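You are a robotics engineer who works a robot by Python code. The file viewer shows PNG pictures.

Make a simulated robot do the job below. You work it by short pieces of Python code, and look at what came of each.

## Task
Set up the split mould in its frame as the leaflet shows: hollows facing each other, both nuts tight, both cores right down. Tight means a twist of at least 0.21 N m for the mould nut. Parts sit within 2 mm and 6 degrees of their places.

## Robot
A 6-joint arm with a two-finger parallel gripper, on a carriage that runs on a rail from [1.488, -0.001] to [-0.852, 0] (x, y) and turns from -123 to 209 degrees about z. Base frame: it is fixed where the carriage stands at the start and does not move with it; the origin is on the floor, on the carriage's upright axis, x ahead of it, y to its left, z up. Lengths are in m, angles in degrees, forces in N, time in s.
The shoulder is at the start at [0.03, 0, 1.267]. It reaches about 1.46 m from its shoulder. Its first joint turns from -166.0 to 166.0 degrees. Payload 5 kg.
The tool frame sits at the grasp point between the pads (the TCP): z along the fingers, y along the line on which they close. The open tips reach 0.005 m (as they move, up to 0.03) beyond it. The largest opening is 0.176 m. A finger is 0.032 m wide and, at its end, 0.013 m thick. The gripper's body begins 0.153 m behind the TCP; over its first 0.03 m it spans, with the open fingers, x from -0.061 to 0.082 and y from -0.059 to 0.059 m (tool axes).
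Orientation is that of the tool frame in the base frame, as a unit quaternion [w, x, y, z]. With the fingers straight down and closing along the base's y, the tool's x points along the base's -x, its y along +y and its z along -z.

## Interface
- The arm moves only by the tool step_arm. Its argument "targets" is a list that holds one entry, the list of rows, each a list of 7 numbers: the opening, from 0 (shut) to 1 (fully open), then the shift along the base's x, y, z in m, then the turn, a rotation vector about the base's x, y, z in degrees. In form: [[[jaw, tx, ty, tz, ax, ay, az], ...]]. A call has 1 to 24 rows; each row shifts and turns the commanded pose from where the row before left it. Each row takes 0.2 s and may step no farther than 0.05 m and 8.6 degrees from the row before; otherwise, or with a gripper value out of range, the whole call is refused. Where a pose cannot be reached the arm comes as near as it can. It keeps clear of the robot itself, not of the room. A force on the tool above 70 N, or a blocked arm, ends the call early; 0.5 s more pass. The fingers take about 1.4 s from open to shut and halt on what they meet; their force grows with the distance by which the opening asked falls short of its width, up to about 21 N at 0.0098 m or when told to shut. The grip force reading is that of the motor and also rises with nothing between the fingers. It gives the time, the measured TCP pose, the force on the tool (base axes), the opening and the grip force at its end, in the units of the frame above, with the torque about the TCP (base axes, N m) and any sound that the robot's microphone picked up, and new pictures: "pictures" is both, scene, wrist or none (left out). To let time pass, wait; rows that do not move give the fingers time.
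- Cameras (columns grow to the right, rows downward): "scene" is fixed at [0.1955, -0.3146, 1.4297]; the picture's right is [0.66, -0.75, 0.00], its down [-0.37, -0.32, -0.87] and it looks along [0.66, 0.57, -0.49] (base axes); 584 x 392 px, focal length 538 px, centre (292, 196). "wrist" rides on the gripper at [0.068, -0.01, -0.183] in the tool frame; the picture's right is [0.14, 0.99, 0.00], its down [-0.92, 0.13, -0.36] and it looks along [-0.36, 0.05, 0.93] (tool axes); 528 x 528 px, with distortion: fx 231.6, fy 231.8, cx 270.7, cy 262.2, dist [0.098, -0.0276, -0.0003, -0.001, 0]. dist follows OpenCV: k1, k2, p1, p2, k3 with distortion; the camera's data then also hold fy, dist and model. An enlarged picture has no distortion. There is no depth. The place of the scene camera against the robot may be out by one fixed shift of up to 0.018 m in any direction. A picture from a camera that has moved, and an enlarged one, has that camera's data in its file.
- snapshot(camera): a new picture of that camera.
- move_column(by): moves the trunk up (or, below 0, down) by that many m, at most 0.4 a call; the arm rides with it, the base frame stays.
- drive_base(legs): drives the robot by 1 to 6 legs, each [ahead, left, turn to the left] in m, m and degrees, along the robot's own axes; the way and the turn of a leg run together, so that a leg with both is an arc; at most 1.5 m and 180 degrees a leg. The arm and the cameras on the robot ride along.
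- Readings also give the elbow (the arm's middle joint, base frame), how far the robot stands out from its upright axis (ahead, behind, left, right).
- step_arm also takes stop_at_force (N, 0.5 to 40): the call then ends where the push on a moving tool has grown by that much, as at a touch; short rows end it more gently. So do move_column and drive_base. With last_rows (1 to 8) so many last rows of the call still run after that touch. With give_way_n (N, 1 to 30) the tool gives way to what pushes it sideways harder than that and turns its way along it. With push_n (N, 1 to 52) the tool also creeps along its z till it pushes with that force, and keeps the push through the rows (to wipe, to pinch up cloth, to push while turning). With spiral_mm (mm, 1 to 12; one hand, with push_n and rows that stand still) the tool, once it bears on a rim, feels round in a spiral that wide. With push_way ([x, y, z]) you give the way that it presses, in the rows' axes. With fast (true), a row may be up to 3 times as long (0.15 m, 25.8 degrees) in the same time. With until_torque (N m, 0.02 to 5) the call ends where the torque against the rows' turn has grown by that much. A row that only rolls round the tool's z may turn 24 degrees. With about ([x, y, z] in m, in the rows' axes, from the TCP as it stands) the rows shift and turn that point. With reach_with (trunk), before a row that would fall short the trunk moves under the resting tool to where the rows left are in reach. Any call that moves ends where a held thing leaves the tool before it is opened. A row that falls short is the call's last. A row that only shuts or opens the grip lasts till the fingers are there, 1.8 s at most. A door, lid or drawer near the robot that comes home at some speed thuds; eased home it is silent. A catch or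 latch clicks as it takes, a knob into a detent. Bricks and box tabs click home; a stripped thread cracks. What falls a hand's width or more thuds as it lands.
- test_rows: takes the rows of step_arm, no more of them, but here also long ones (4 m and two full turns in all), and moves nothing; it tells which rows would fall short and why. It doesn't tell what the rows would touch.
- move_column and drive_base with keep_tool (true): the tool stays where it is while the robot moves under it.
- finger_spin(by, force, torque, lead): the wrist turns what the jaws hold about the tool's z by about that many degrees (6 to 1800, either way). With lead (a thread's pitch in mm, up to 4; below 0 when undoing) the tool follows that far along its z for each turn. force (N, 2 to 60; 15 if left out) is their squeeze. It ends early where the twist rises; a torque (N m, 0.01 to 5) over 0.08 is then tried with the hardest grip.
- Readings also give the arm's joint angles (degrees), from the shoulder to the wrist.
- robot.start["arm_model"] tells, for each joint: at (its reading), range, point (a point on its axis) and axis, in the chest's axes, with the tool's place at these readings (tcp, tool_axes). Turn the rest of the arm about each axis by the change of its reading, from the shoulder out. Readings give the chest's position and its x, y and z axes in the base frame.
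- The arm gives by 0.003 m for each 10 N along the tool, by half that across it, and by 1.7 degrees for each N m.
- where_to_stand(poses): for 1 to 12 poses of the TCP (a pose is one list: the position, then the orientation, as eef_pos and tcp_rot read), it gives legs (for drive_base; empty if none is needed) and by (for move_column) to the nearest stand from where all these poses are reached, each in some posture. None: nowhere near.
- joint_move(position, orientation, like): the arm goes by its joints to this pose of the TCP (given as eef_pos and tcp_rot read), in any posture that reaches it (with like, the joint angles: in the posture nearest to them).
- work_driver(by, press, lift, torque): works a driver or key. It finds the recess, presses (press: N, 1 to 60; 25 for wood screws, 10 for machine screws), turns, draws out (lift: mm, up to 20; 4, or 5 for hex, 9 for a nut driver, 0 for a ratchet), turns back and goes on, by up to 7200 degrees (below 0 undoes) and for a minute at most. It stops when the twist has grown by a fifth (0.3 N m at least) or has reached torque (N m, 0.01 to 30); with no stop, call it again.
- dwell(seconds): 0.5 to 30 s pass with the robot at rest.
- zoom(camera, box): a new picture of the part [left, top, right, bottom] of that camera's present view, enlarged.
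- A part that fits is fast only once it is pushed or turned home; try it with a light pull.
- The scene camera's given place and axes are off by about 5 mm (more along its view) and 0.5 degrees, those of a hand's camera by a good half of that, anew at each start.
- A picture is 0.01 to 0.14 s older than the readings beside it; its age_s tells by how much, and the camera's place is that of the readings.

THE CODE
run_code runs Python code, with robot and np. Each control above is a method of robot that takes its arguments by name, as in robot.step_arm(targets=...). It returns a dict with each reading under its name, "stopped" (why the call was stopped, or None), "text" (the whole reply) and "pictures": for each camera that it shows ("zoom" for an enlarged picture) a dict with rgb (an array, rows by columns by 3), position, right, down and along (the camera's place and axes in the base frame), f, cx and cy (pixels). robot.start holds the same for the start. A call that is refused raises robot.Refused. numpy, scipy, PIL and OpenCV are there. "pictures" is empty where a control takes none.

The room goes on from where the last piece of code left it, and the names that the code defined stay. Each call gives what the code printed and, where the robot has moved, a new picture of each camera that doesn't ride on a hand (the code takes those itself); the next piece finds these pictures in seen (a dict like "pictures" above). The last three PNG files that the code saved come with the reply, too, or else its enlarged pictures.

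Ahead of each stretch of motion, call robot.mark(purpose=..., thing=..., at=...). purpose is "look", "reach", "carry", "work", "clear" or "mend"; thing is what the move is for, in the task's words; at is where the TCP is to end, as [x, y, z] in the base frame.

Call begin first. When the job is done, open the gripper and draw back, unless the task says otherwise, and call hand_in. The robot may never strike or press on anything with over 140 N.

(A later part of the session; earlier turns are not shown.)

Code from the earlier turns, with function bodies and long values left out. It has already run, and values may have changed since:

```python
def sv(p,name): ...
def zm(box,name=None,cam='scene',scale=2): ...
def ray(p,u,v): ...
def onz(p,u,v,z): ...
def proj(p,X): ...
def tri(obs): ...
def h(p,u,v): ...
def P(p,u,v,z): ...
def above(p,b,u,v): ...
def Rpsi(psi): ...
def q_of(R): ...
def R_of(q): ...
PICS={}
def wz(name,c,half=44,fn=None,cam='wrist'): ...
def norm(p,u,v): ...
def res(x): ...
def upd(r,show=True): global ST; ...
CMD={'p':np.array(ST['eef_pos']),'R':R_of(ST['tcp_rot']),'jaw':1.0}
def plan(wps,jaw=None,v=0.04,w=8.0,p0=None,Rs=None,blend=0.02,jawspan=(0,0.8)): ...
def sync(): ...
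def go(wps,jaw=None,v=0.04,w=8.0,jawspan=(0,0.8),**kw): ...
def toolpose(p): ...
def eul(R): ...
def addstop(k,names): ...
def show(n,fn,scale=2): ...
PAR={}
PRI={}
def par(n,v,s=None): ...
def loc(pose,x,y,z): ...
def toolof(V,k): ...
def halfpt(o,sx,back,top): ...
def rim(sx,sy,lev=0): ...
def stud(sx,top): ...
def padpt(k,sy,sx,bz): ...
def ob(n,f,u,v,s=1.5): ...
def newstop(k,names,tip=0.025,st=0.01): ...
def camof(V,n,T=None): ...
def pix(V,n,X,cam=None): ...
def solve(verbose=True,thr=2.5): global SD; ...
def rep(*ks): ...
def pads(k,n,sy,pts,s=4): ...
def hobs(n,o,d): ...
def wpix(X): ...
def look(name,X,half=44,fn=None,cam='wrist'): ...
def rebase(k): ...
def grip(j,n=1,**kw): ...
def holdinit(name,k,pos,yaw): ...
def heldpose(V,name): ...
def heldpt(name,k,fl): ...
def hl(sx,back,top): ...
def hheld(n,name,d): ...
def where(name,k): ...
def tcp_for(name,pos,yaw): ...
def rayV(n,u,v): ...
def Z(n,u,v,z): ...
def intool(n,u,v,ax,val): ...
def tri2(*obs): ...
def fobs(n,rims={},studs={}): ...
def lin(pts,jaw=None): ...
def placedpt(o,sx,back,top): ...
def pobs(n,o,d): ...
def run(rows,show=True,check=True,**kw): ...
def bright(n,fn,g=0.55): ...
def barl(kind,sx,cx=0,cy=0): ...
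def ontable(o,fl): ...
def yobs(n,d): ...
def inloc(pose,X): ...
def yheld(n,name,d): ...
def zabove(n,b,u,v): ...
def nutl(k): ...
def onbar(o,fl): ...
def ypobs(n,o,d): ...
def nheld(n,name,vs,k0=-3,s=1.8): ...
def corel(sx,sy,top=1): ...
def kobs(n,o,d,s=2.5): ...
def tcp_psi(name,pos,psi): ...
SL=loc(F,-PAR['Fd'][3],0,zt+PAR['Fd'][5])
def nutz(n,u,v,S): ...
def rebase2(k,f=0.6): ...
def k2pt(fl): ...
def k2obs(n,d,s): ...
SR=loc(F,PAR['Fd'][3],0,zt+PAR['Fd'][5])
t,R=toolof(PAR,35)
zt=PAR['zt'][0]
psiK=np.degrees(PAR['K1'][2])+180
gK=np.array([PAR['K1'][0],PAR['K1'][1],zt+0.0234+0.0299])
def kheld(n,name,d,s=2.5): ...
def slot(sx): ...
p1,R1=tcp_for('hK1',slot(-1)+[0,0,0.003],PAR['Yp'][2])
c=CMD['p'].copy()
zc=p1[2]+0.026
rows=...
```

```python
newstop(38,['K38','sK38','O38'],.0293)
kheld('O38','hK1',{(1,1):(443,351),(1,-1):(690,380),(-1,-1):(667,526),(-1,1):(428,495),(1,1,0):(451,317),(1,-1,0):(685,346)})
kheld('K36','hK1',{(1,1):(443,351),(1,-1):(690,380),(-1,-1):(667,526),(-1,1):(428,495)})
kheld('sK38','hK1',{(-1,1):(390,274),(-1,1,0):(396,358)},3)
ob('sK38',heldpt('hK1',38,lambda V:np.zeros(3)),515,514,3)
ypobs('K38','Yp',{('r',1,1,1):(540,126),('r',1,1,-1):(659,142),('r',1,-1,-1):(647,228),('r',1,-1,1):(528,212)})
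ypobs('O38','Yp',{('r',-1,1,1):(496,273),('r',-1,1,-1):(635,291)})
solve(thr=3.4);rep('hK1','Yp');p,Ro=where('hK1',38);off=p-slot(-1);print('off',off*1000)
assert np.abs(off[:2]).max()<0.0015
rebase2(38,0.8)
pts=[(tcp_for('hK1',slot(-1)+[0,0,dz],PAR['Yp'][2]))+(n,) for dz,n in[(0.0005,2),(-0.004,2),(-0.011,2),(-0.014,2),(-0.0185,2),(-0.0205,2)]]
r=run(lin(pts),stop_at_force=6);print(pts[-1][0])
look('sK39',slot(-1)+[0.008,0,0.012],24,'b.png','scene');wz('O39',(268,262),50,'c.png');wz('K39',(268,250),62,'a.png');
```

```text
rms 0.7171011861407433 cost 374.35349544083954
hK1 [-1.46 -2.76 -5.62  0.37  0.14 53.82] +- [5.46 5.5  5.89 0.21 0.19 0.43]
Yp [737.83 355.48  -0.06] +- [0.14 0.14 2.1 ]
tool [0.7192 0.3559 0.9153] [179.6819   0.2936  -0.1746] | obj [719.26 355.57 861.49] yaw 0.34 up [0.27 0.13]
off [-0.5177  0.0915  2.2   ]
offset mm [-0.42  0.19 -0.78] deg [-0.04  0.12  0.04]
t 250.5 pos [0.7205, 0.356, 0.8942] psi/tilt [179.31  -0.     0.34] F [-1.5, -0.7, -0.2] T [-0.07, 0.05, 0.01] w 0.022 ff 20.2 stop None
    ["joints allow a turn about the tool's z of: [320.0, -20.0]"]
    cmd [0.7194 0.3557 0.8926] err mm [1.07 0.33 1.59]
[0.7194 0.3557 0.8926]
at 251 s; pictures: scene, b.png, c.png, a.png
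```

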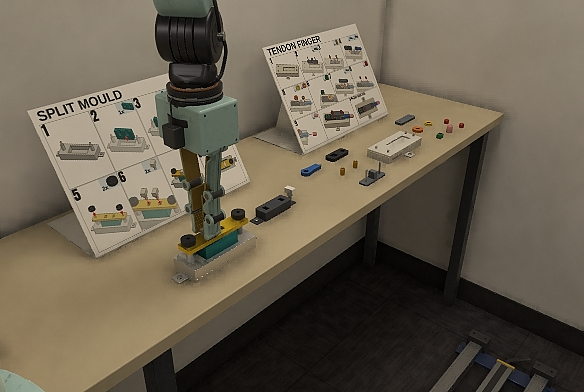

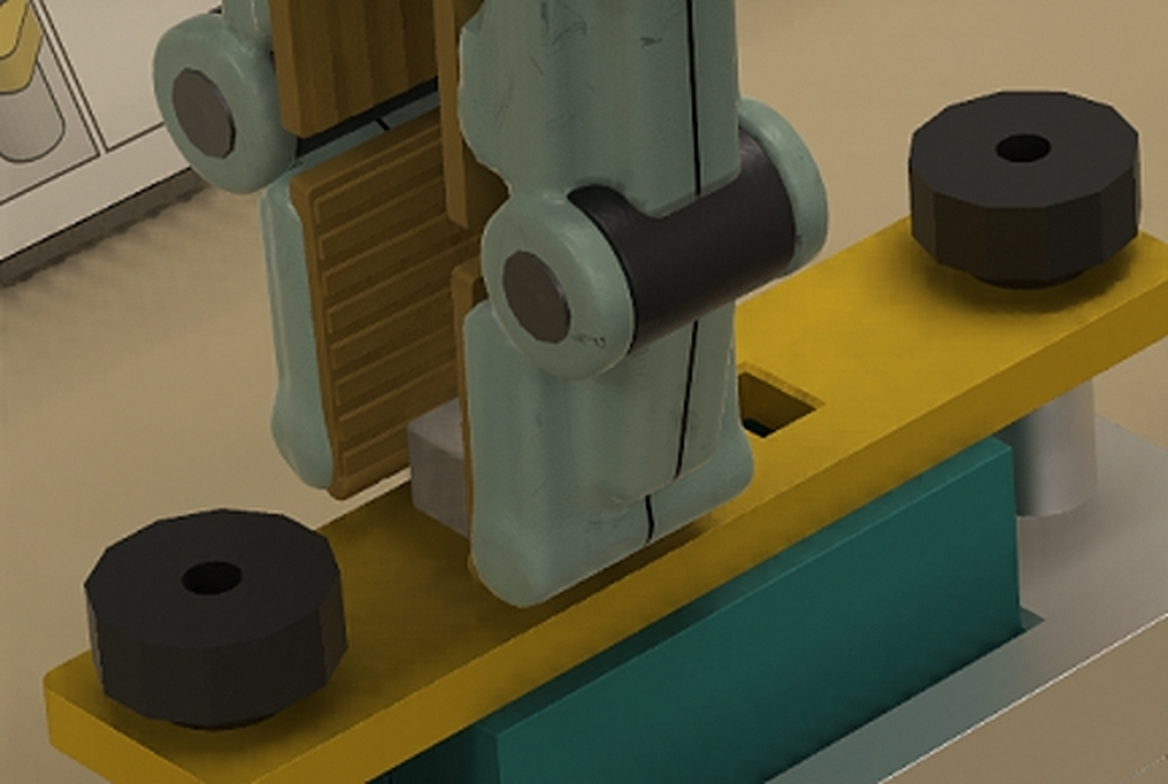

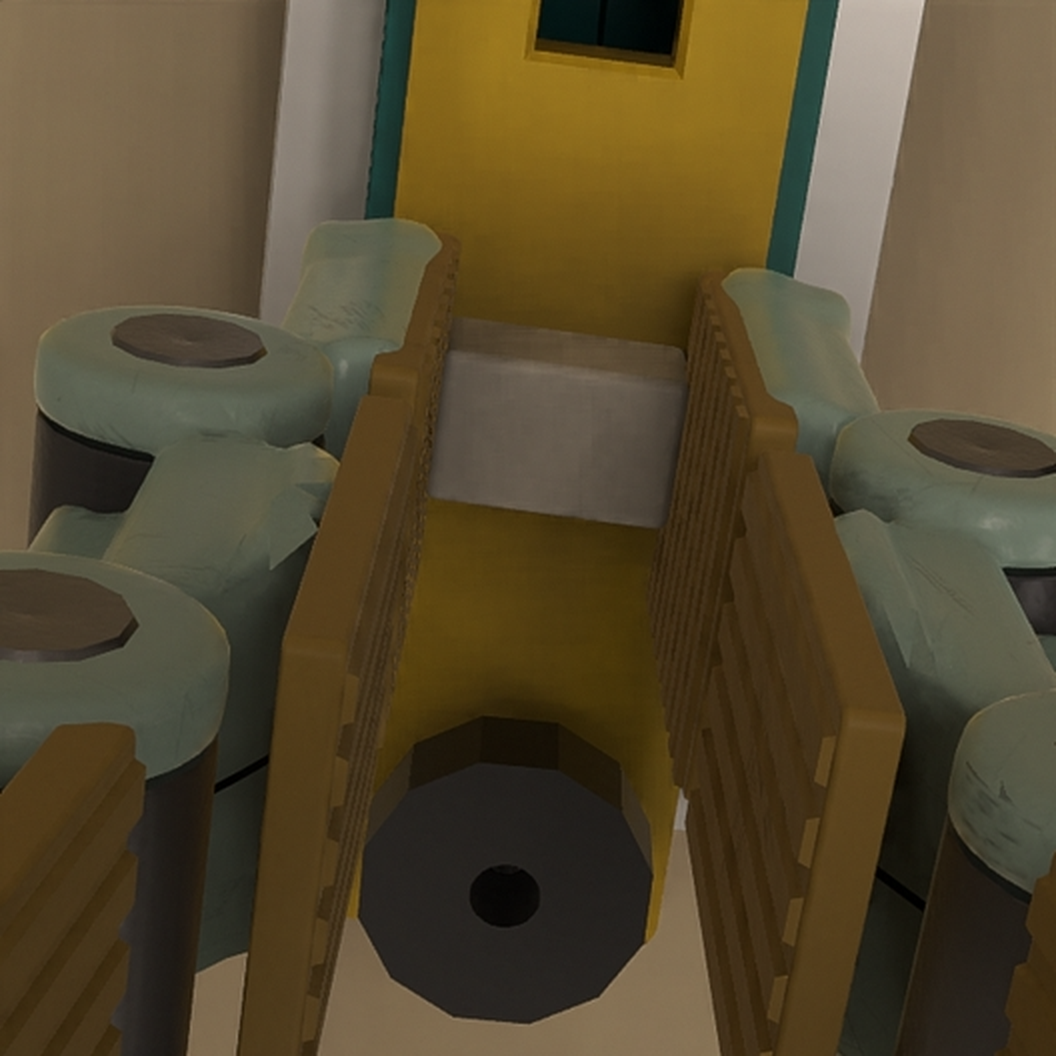

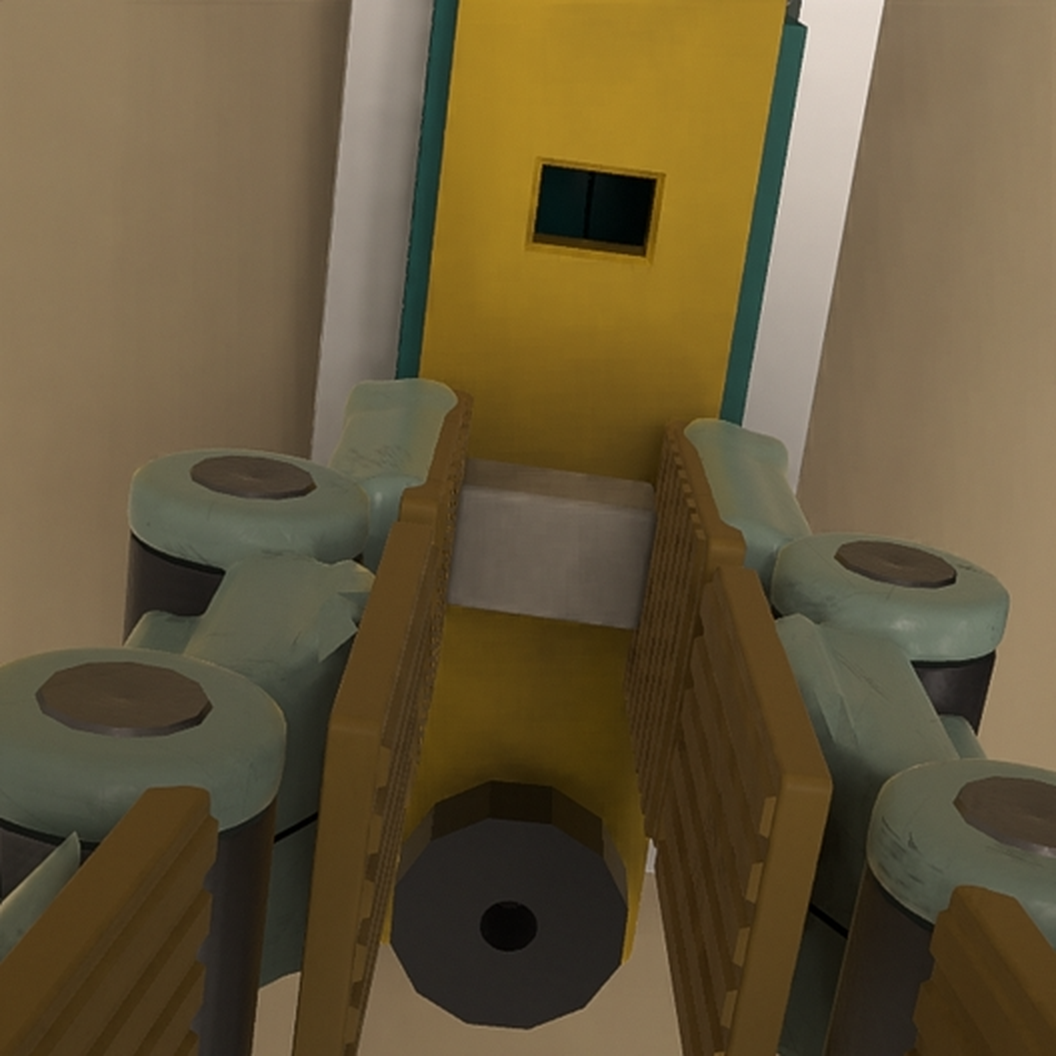

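```python
robot.mark(purpose='work',thing='first core',at=list(map(float,CMD['p']-[0,0,0.0005])))
c=CMD['p'].copy()
r=run(lin([(c+[-0.0002,0,-0.0022],None,3)]),stop_at_force=9)
look('sK40',slot(-1)+[0.008,0,0.012],24,'b.png','scene');wz('O40',(268,262),50,'c.png');
```

```text
t 251.3 pos [0.7204, 0.3558, 0.8942] psi/tilt [179.31  -0.12   0.34] F [0.6, 0.2, 5.0] T [-0.09, 0.11, 0.0] w 0.022 ff 20.5 stop None
    ["joints allow a turn about the tool's z of: [320.0, -20.0]"]
    cmd [0.7192 0.3557 0.8904] err mm [1.17 0.13 3.79]
at 251 s; pictures: scene, b.png, c.png
```

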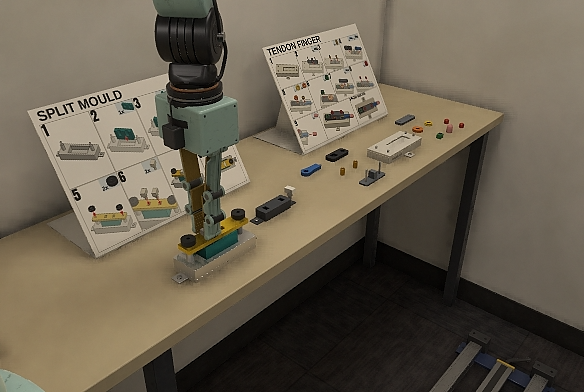

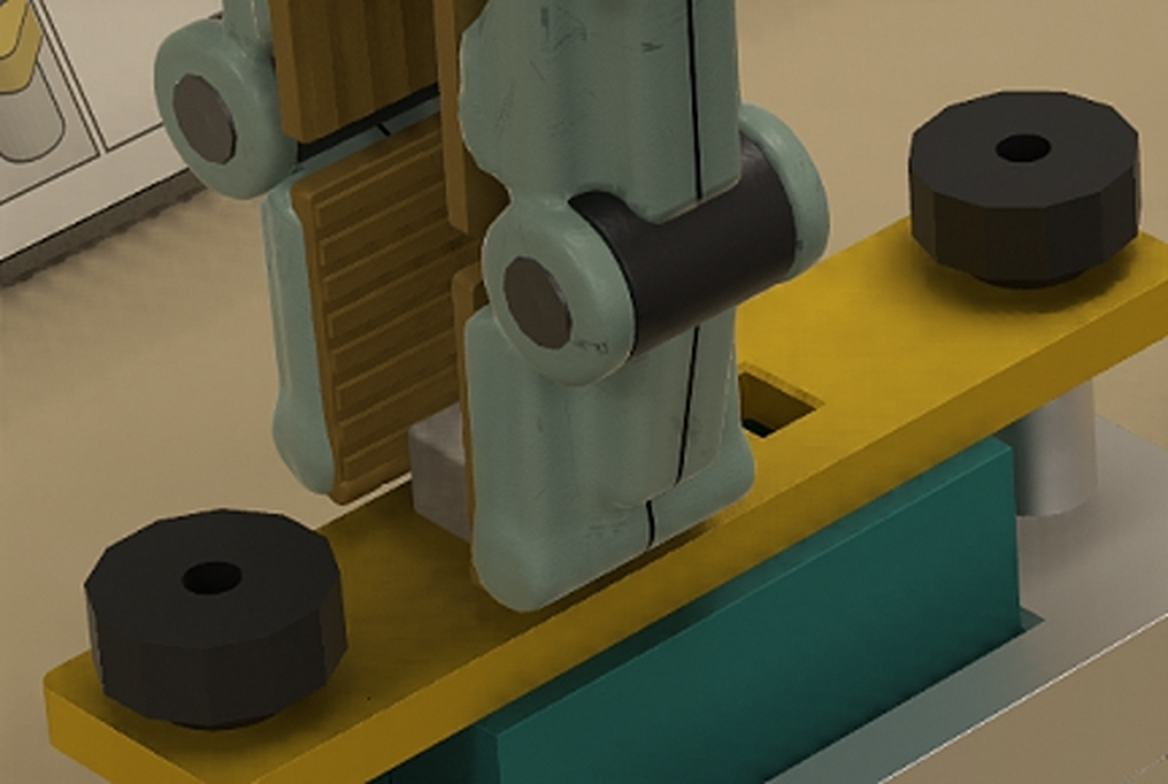

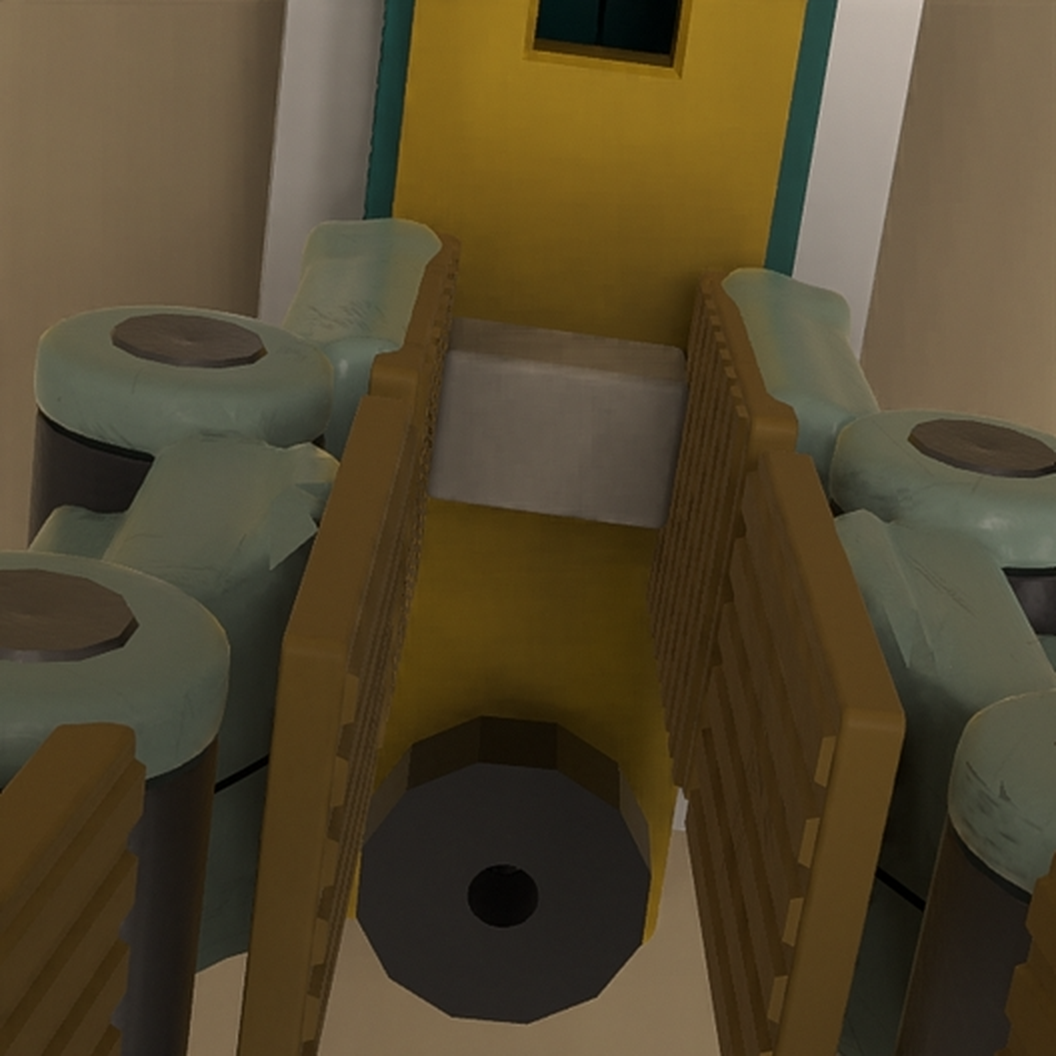

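```python
print('head bottom above bar',(zabove('sK40',slot(-1)+[-.0068,.0108,0],414,510)-slot(-1)[2])*1000)
c=CMD['p'].copy()
robot.mark(purpose='clear',thing='first core',at=list(map(float,c+[0,0,0.03])))
r=run([[0.195,0,0,0,0,0,0]])
zt=PAR['zt'][0];psiK=np.degrees(PAR['K2'][2])+180
gK=np.array([PAR['K2'][0],PAR['K2'][1],zt+0.0258+0.0299]);print(gK,psiK)
robot.mark(purpose='reach',thing='second core',at=list(map(float,gK)))
rows=[[0.195,0,0,.006,0,0,0]]+plan([(c+[0,0,0.034],None),([0.84,0.372,0.924],183),([gK[0]-0.02,gK[1]-0.003,0.91],psiK),(gK+[0,0,0.035],psiK),(gK+[0,0,0.018],psiK)],v=0.03,p0=c+[0,0,.006])+[[0.195,0,0,-.002,0,0,0]]*2
r=run(rows)
wz('K41',(268,262),50,'a.png');look('sK41',gK+[0,0,-0.02],26,'b.png','scene');look('sF41',slot(-1)+[0.008,0,0.012],24,'c.png','scene');
```

```text
head bottom above bar 0.9246442655520548
t 252.7 pos [0.7204, 0.3558, 0.8942] psi/tilt [179.31  -0.     0.34] F [0.6, 0.5, -0.9] T [0.02, 0.03, 0.02] w 0.0341 ff 0.1 stop None
    ['mean force: [0.09, 0.12, 0.46]', "joints allow a turn about the tool's z of: [320.0, -20.0]"]
    cmd [0.7192 0.3557 0.8904] err mm [1.17 0.13 3.79]
[1.0006 0.3963 0.8542] 187.308487836987
t 256.2 pos [1.0006, 0.397, 0.8693] psi/tilt [-172.89   -0.12   -0.11] F [0.7, 0.2, -0.4] T [0.03, 0.02, 0.0] w 0.0341 ff 0.2 stop None
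    ["joints allow a turn about the tool's z of: [330.0, -10.0]"]
    cmd [1.0006 0.3963 0.8682] err mm [-0.03  0.65  1.08]
at 256 s; pictures: scene, a.png, b.png, c.png
```

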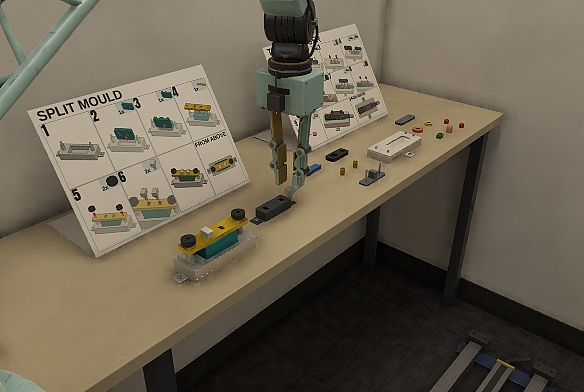

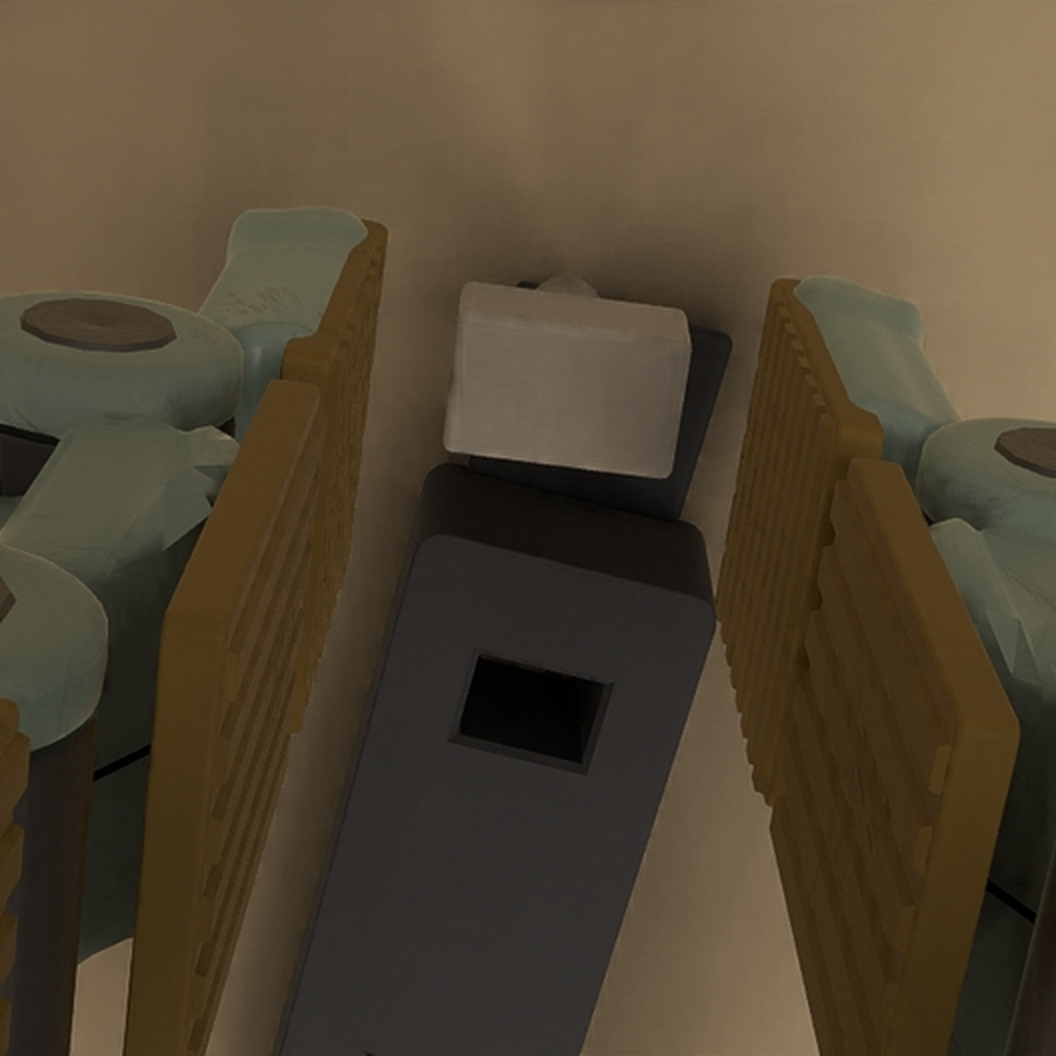

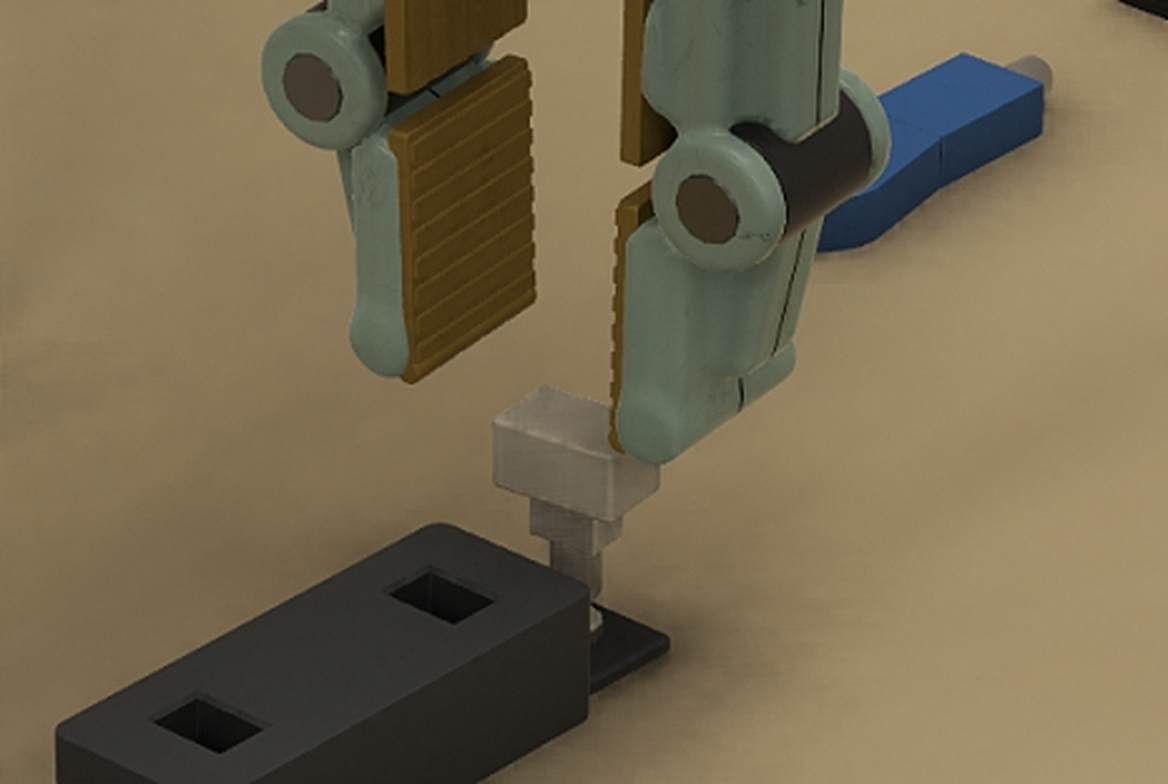

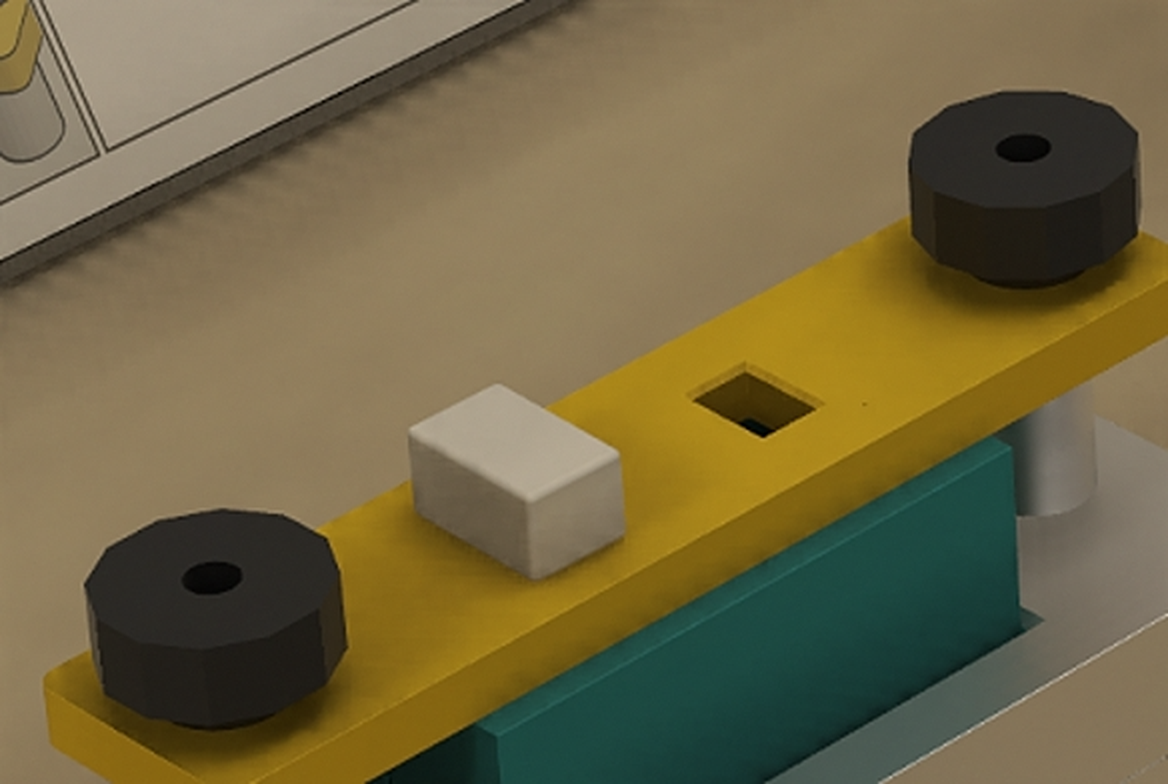

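```python
newstop(41,['K41','sK41','sF41'],.030)
k2obs('K41',{(1,1):(459,313),(1,-1):(692,340),(-1,-1):(669,478),(-1,1):(444,449),(1,1,0):(464,281),(1,-1,0):(686,309)},2.5)
pads(41,'K41',-1,[(388,228)],3.5);pads(41,'K41',1,[(773,282),(716,606)],3.5)
pads(41,'sK41',-1,[(537,298),(414,385),(528,58),(409,134)],2.5)
solve(thr=3.4);rep('K2','K2z','Kd');t,R=toolof(PAR,41);print(t,eul(R),'core in tool',R.inv().apply(np.r_[PAR['K2'][:2],PAR['zt'][0]+.03]-t)*1000)
print('core1 top above bar',[(zabove('sF41',slot(-1)+[sx*.0068,sy*.0108,0],u,v)-slot(-1)[2])*1000 for sx,sy,u,v in[(-1,1,408,431),(-1,-1,530,501),(1,-1,621,453),(1,1,498,382)]],'bottom',(zabove('sF41',slot(-1)+[-.0068,-.0108,0],535,580)-slot(-1)[2])*1000)
rebase2(41,0.9)
zt=PAR['zt'][0];psiK=np.degrees(PAR['K2'][2])+180
gK=np.array([PAR['K2'][0],PAR['K2'][1],zt+0.0256+0.0299])
r=run(lin([(gK+[0,0,0.005],Rpsi(psiK),2),(gK,Rpsi(psiK),2)],jaw=0.165),stop_at_force=4)
wz('K42',(268,262),50,'a.png');look('sK42',gK+[0,0,-0.02],26,'b.png','scene');
```

```text
rms 0.7211764089464141 cost 384.88480049713166
K2 [1000.64  396.33  131.69] +- [0.25 0.24 5.68]
K2z [3.] +- [0.29]
Kd [ 6.75 10.81 30.56 19.56] +- [0.04 0.04 0.26 0.33]
[1.0004 0.3974 0.8694] [-172.9229   -0.1423   -0.0851] core in tool [ 0.0412  1.0678 40.915 ]
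core1 top above bar [np.float64(11.705773171468259), np.float64(11.618872117759139), np.float64(11.497256959732137), np.float64(11.899331873129526)] bottom 0.927530863470527
offset mm [-0.27  1.1   1.22] deg [-0.08 -0.14 -0.23]
t 257.4 pos [1.0022, 0.3953, 0.8543] psi/tilt [-172.55   -0.11    0.01] F [0.6, -0.3, 0.4] T [0.0, 0.01, 0.0] w 0.0292 ff 0.1 stop None
    ["joints allow a turn about the tool's z of: [330.0, -10.0]"]
    cmd [1.0006 0.3963 0.854 ] err mm [ 1.56 -1.03  0.27]
at 257 s; pictures: scene, a.png, b.png
```

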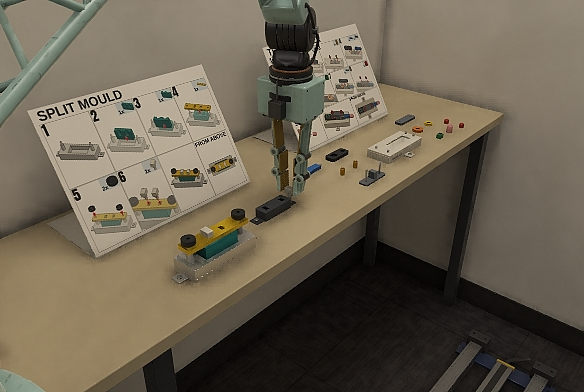

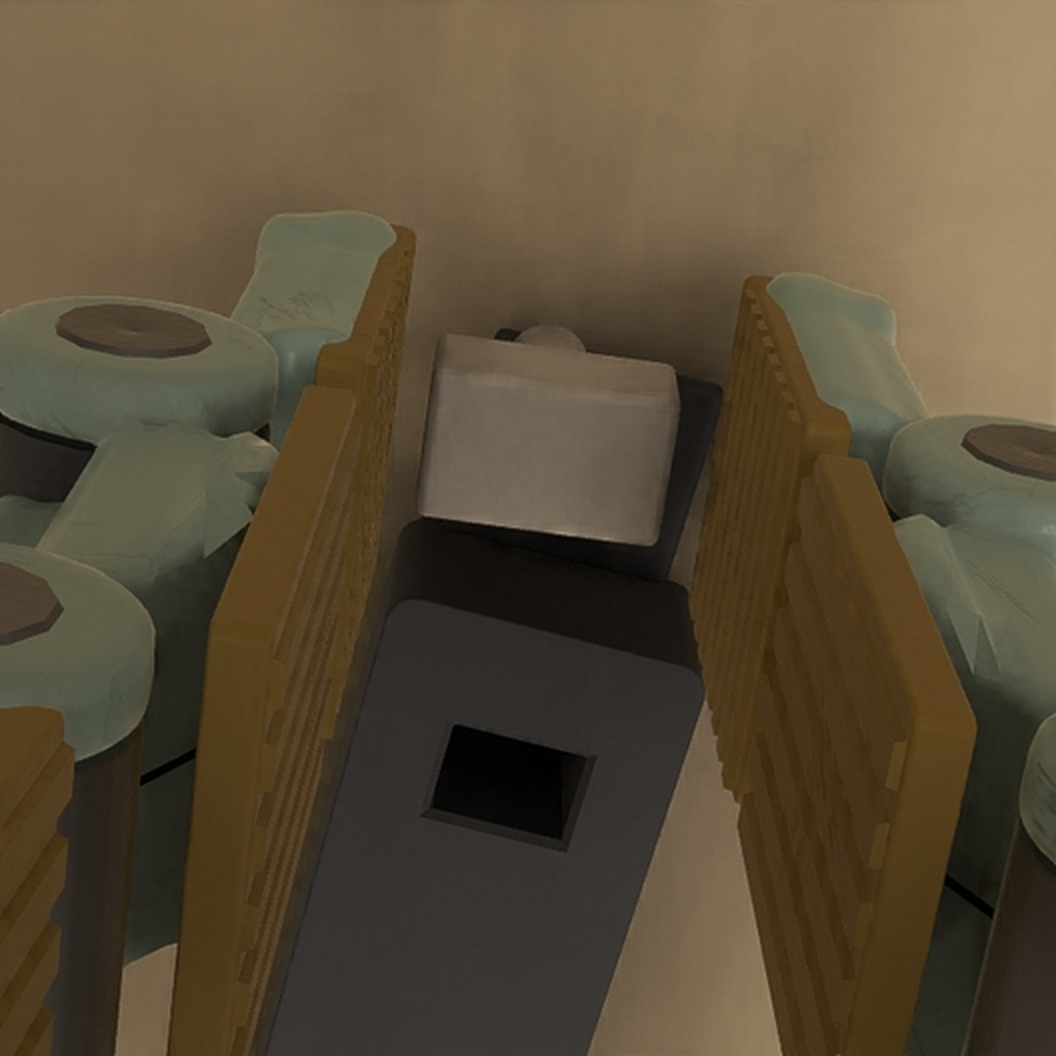

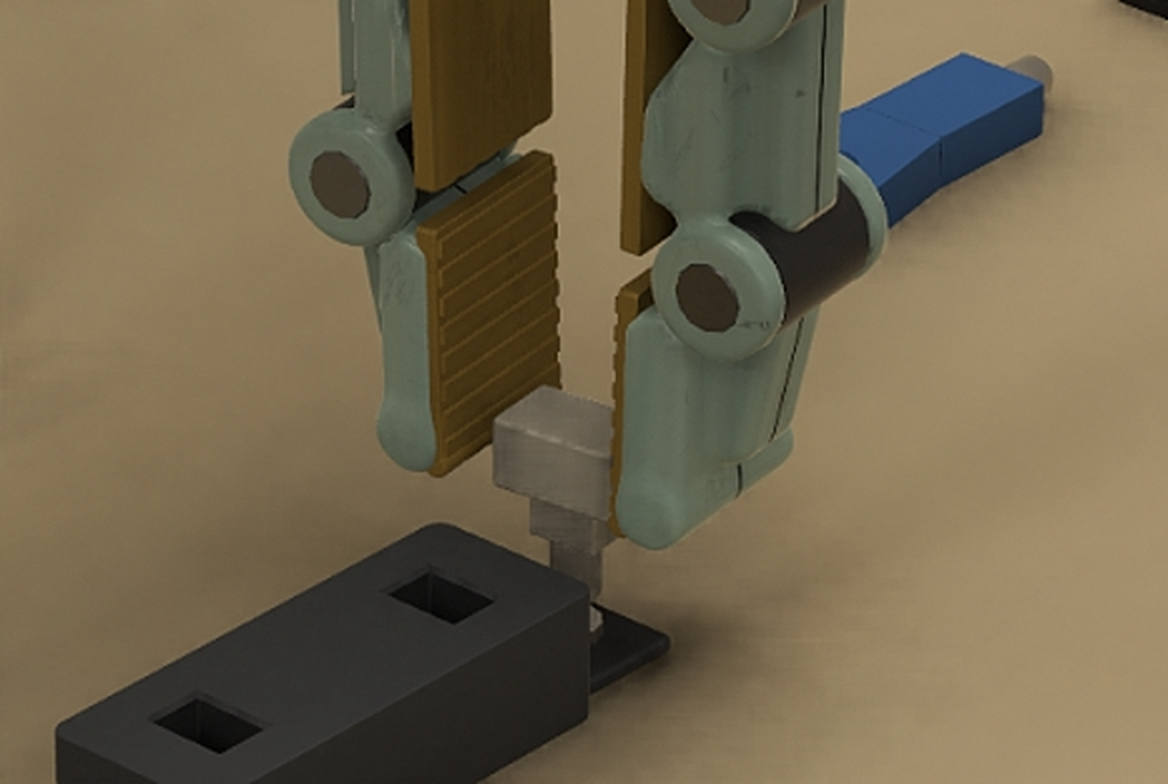

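```python
newstop(42,['K42','sK42'],.0297)
k2obs('K42',{(1,1):(432,369),(1,-1):(680,399),(-1,-1):(656,546),(-1,1):(417,515),(1,1,0):(439,334),(1,-1,0):(675,364)},2.5)
r=run([[0.155,0,0.0004,0,0,0,0],[0.03,0,0,0,0,0,0]],check=False)
wz('K43',(268,262),50,'a.png');look('sK43',gK+[0,0,-0.02],26,'b.png','scene');
```

```text
t 258.2 pos [1.0017, 0.3957, 0.8545] psi/tilt [-172.43    0.     -0.  ] F [0.0, 0.2, 0.0] T [-0.02, 0.01, 0.03] w 0.0221 ff 21.2 stop None
    ["joints allow a turn about the tool's z of: [330.0, -10.0]"]
    cmd [1.0006 0.3967 0.854 ] err mm [ 1.06 -1.03  0.47]
at 258 s; pictures: scene, a.png, b.png
```

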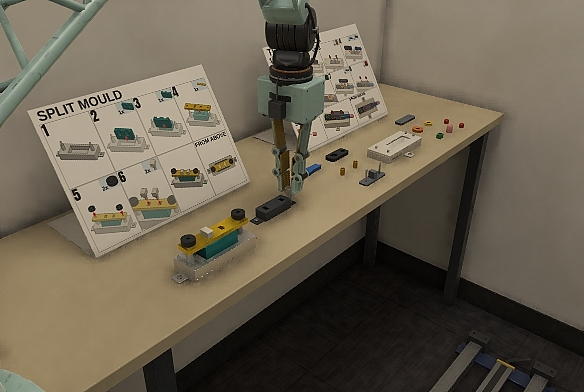

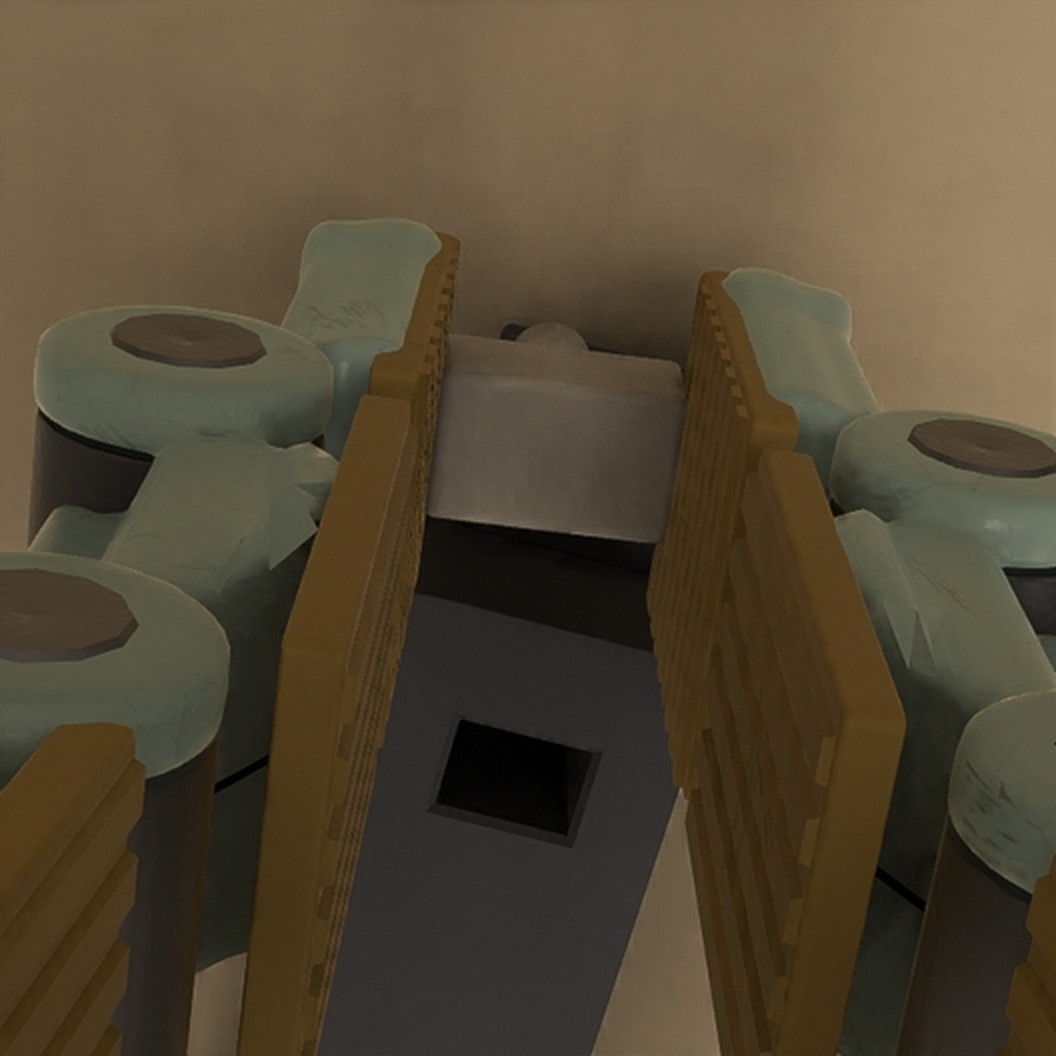

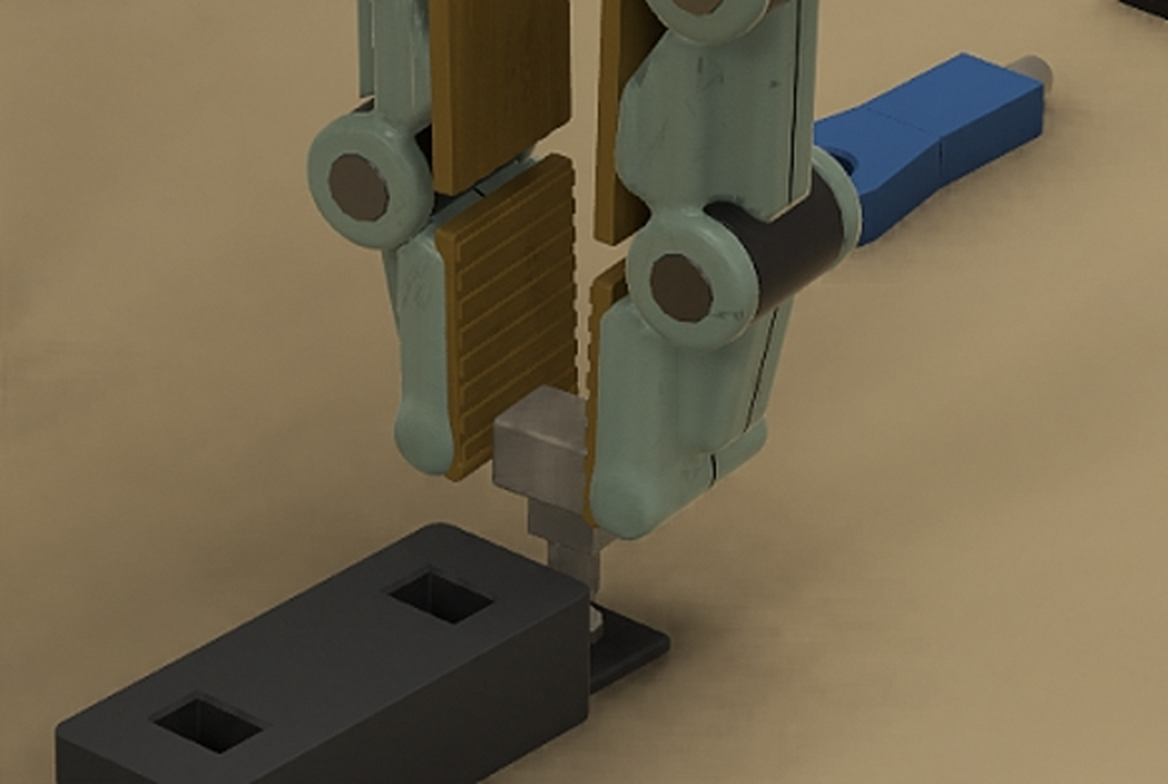

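```python
newstop(43,['K43','sK43'],.0293)
solve(thr=3.4)
holdinit('hK2',43,[PAR['K2'][0],PAR['K2'][1],PAR['zt'][0]+PAR['K2z'][0]],PAR['K2'][2]);PRI['hK2']=(PRI['hK2'][0],np.array([.02,.01,.02,.002,.002,.001]))
kheld('K43','hK2',{(1,1):(440,367),(1,-1):(687,397),(-1,-1):(664,543),(-1,1):(425,513),(1,1,0):(446,333),(1,-1,0):(680,363)})
kheld('sK43','hK2',{(-1,1):(493,421),(1,1):(543,385),(-1,1,0):(493,484)},2.5)
solve(thr=3.4);rep('hK2');where('hK2',43)
p1,R1=tcp_psi('hK2',slot(1)+[0,0,0.003],179.9);print(slot(1),p1,eul(R1))
robot.mark(purpose='carry',thing='second core',at=list(map(float,p1-[0,0,0.0223])))
c=CMD['p'].copy();zc=p1[2]+0.027
rows=[[0.03,0,0,.003,0,0,0]]+plan([(c+[0,0,0.042],None),([0.90,0.378,zc],183),([p1[0]+0.004,p1[1],zc],R1),(p1+[0,0,0.016],R1),(p1+[0,0,0.003],R1)],v=0.026,w=6,p0=c+[0,0,.003])+[[0.03,0,0,-.0015,0,0,0]]*2
print(c+np.cumsum(np.array(rows)[:,1:4],0))
r=run(rows)
wz('K44',(268,250),62,'a.png');look('sK44',slot(-1)+[0.008,0,0.012],24,'b.png','scene');wz('O44',(268,262),50,'c.png');
```

```text
rms 0.7191183426812622 cost 389.1484616086998
rms 0.7147208041806227 cost 390.56676051910375
hK2 [ 3.56 -2.42 -7.49 -0.91 -0.09 52.55] +- [12.88  8.89  7.92  0.3   0.36  0.54]
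tool [1.0012 0.3958 0.8542] [-172.4775   -0.0172    0.0673] | obj [1000.26  395.8   801.65] yaw 8.13 up [ 0.17 -0.19]
[0.7559 0.3554 0.8593] [0.7568 0.3553 0.9149] [179.9   0.   -0. ]
[[1.0006 0.3967 0.857 ]
 [1.0006 0.3967 0.8652]
 [0.9988 0.3964 0.8863]
 [0.9851 0.3938 0.9028]
 [0.9624 0.3896 0.9134]
 [0.9394 0.3853 0.9239]
 [0.9164 0.3811 0.9343]
 [0.8926 0.3768 0.9409]
 [0.8675 0.3727 0.9419]
 [0.8423 0.3686 0.9419]
 [0.817  0.3645 0.9419]
 [0.7917 0.3604 0.9419]
 [0.7684 0.3567 0.939 ]
 [0.7576 0.3553 0.9258]
 [0.7568 0.3553 0.9179]
 [0.7568 0.3553 0.9164]
 [0.7568 0.3553 0.9149]]
t 262.0 pos [0.7593, 0.3541, 0.9161] psi/tilt [-179.89   -0.11    0.34] F [0.3, 0.9, 0.2] T [0.01, -0.03, -0.01] w 0.0221 ff 21.1 stop None
    ["joints allow a turn about the tool's z of: [320.0, -20.0]"]
    cmd [0.7568 0.3553 0.9149] err mm [ 2.48 -1.23  1.24]
at 262 s; pictures: scene, a.png, b.png, c.png
```

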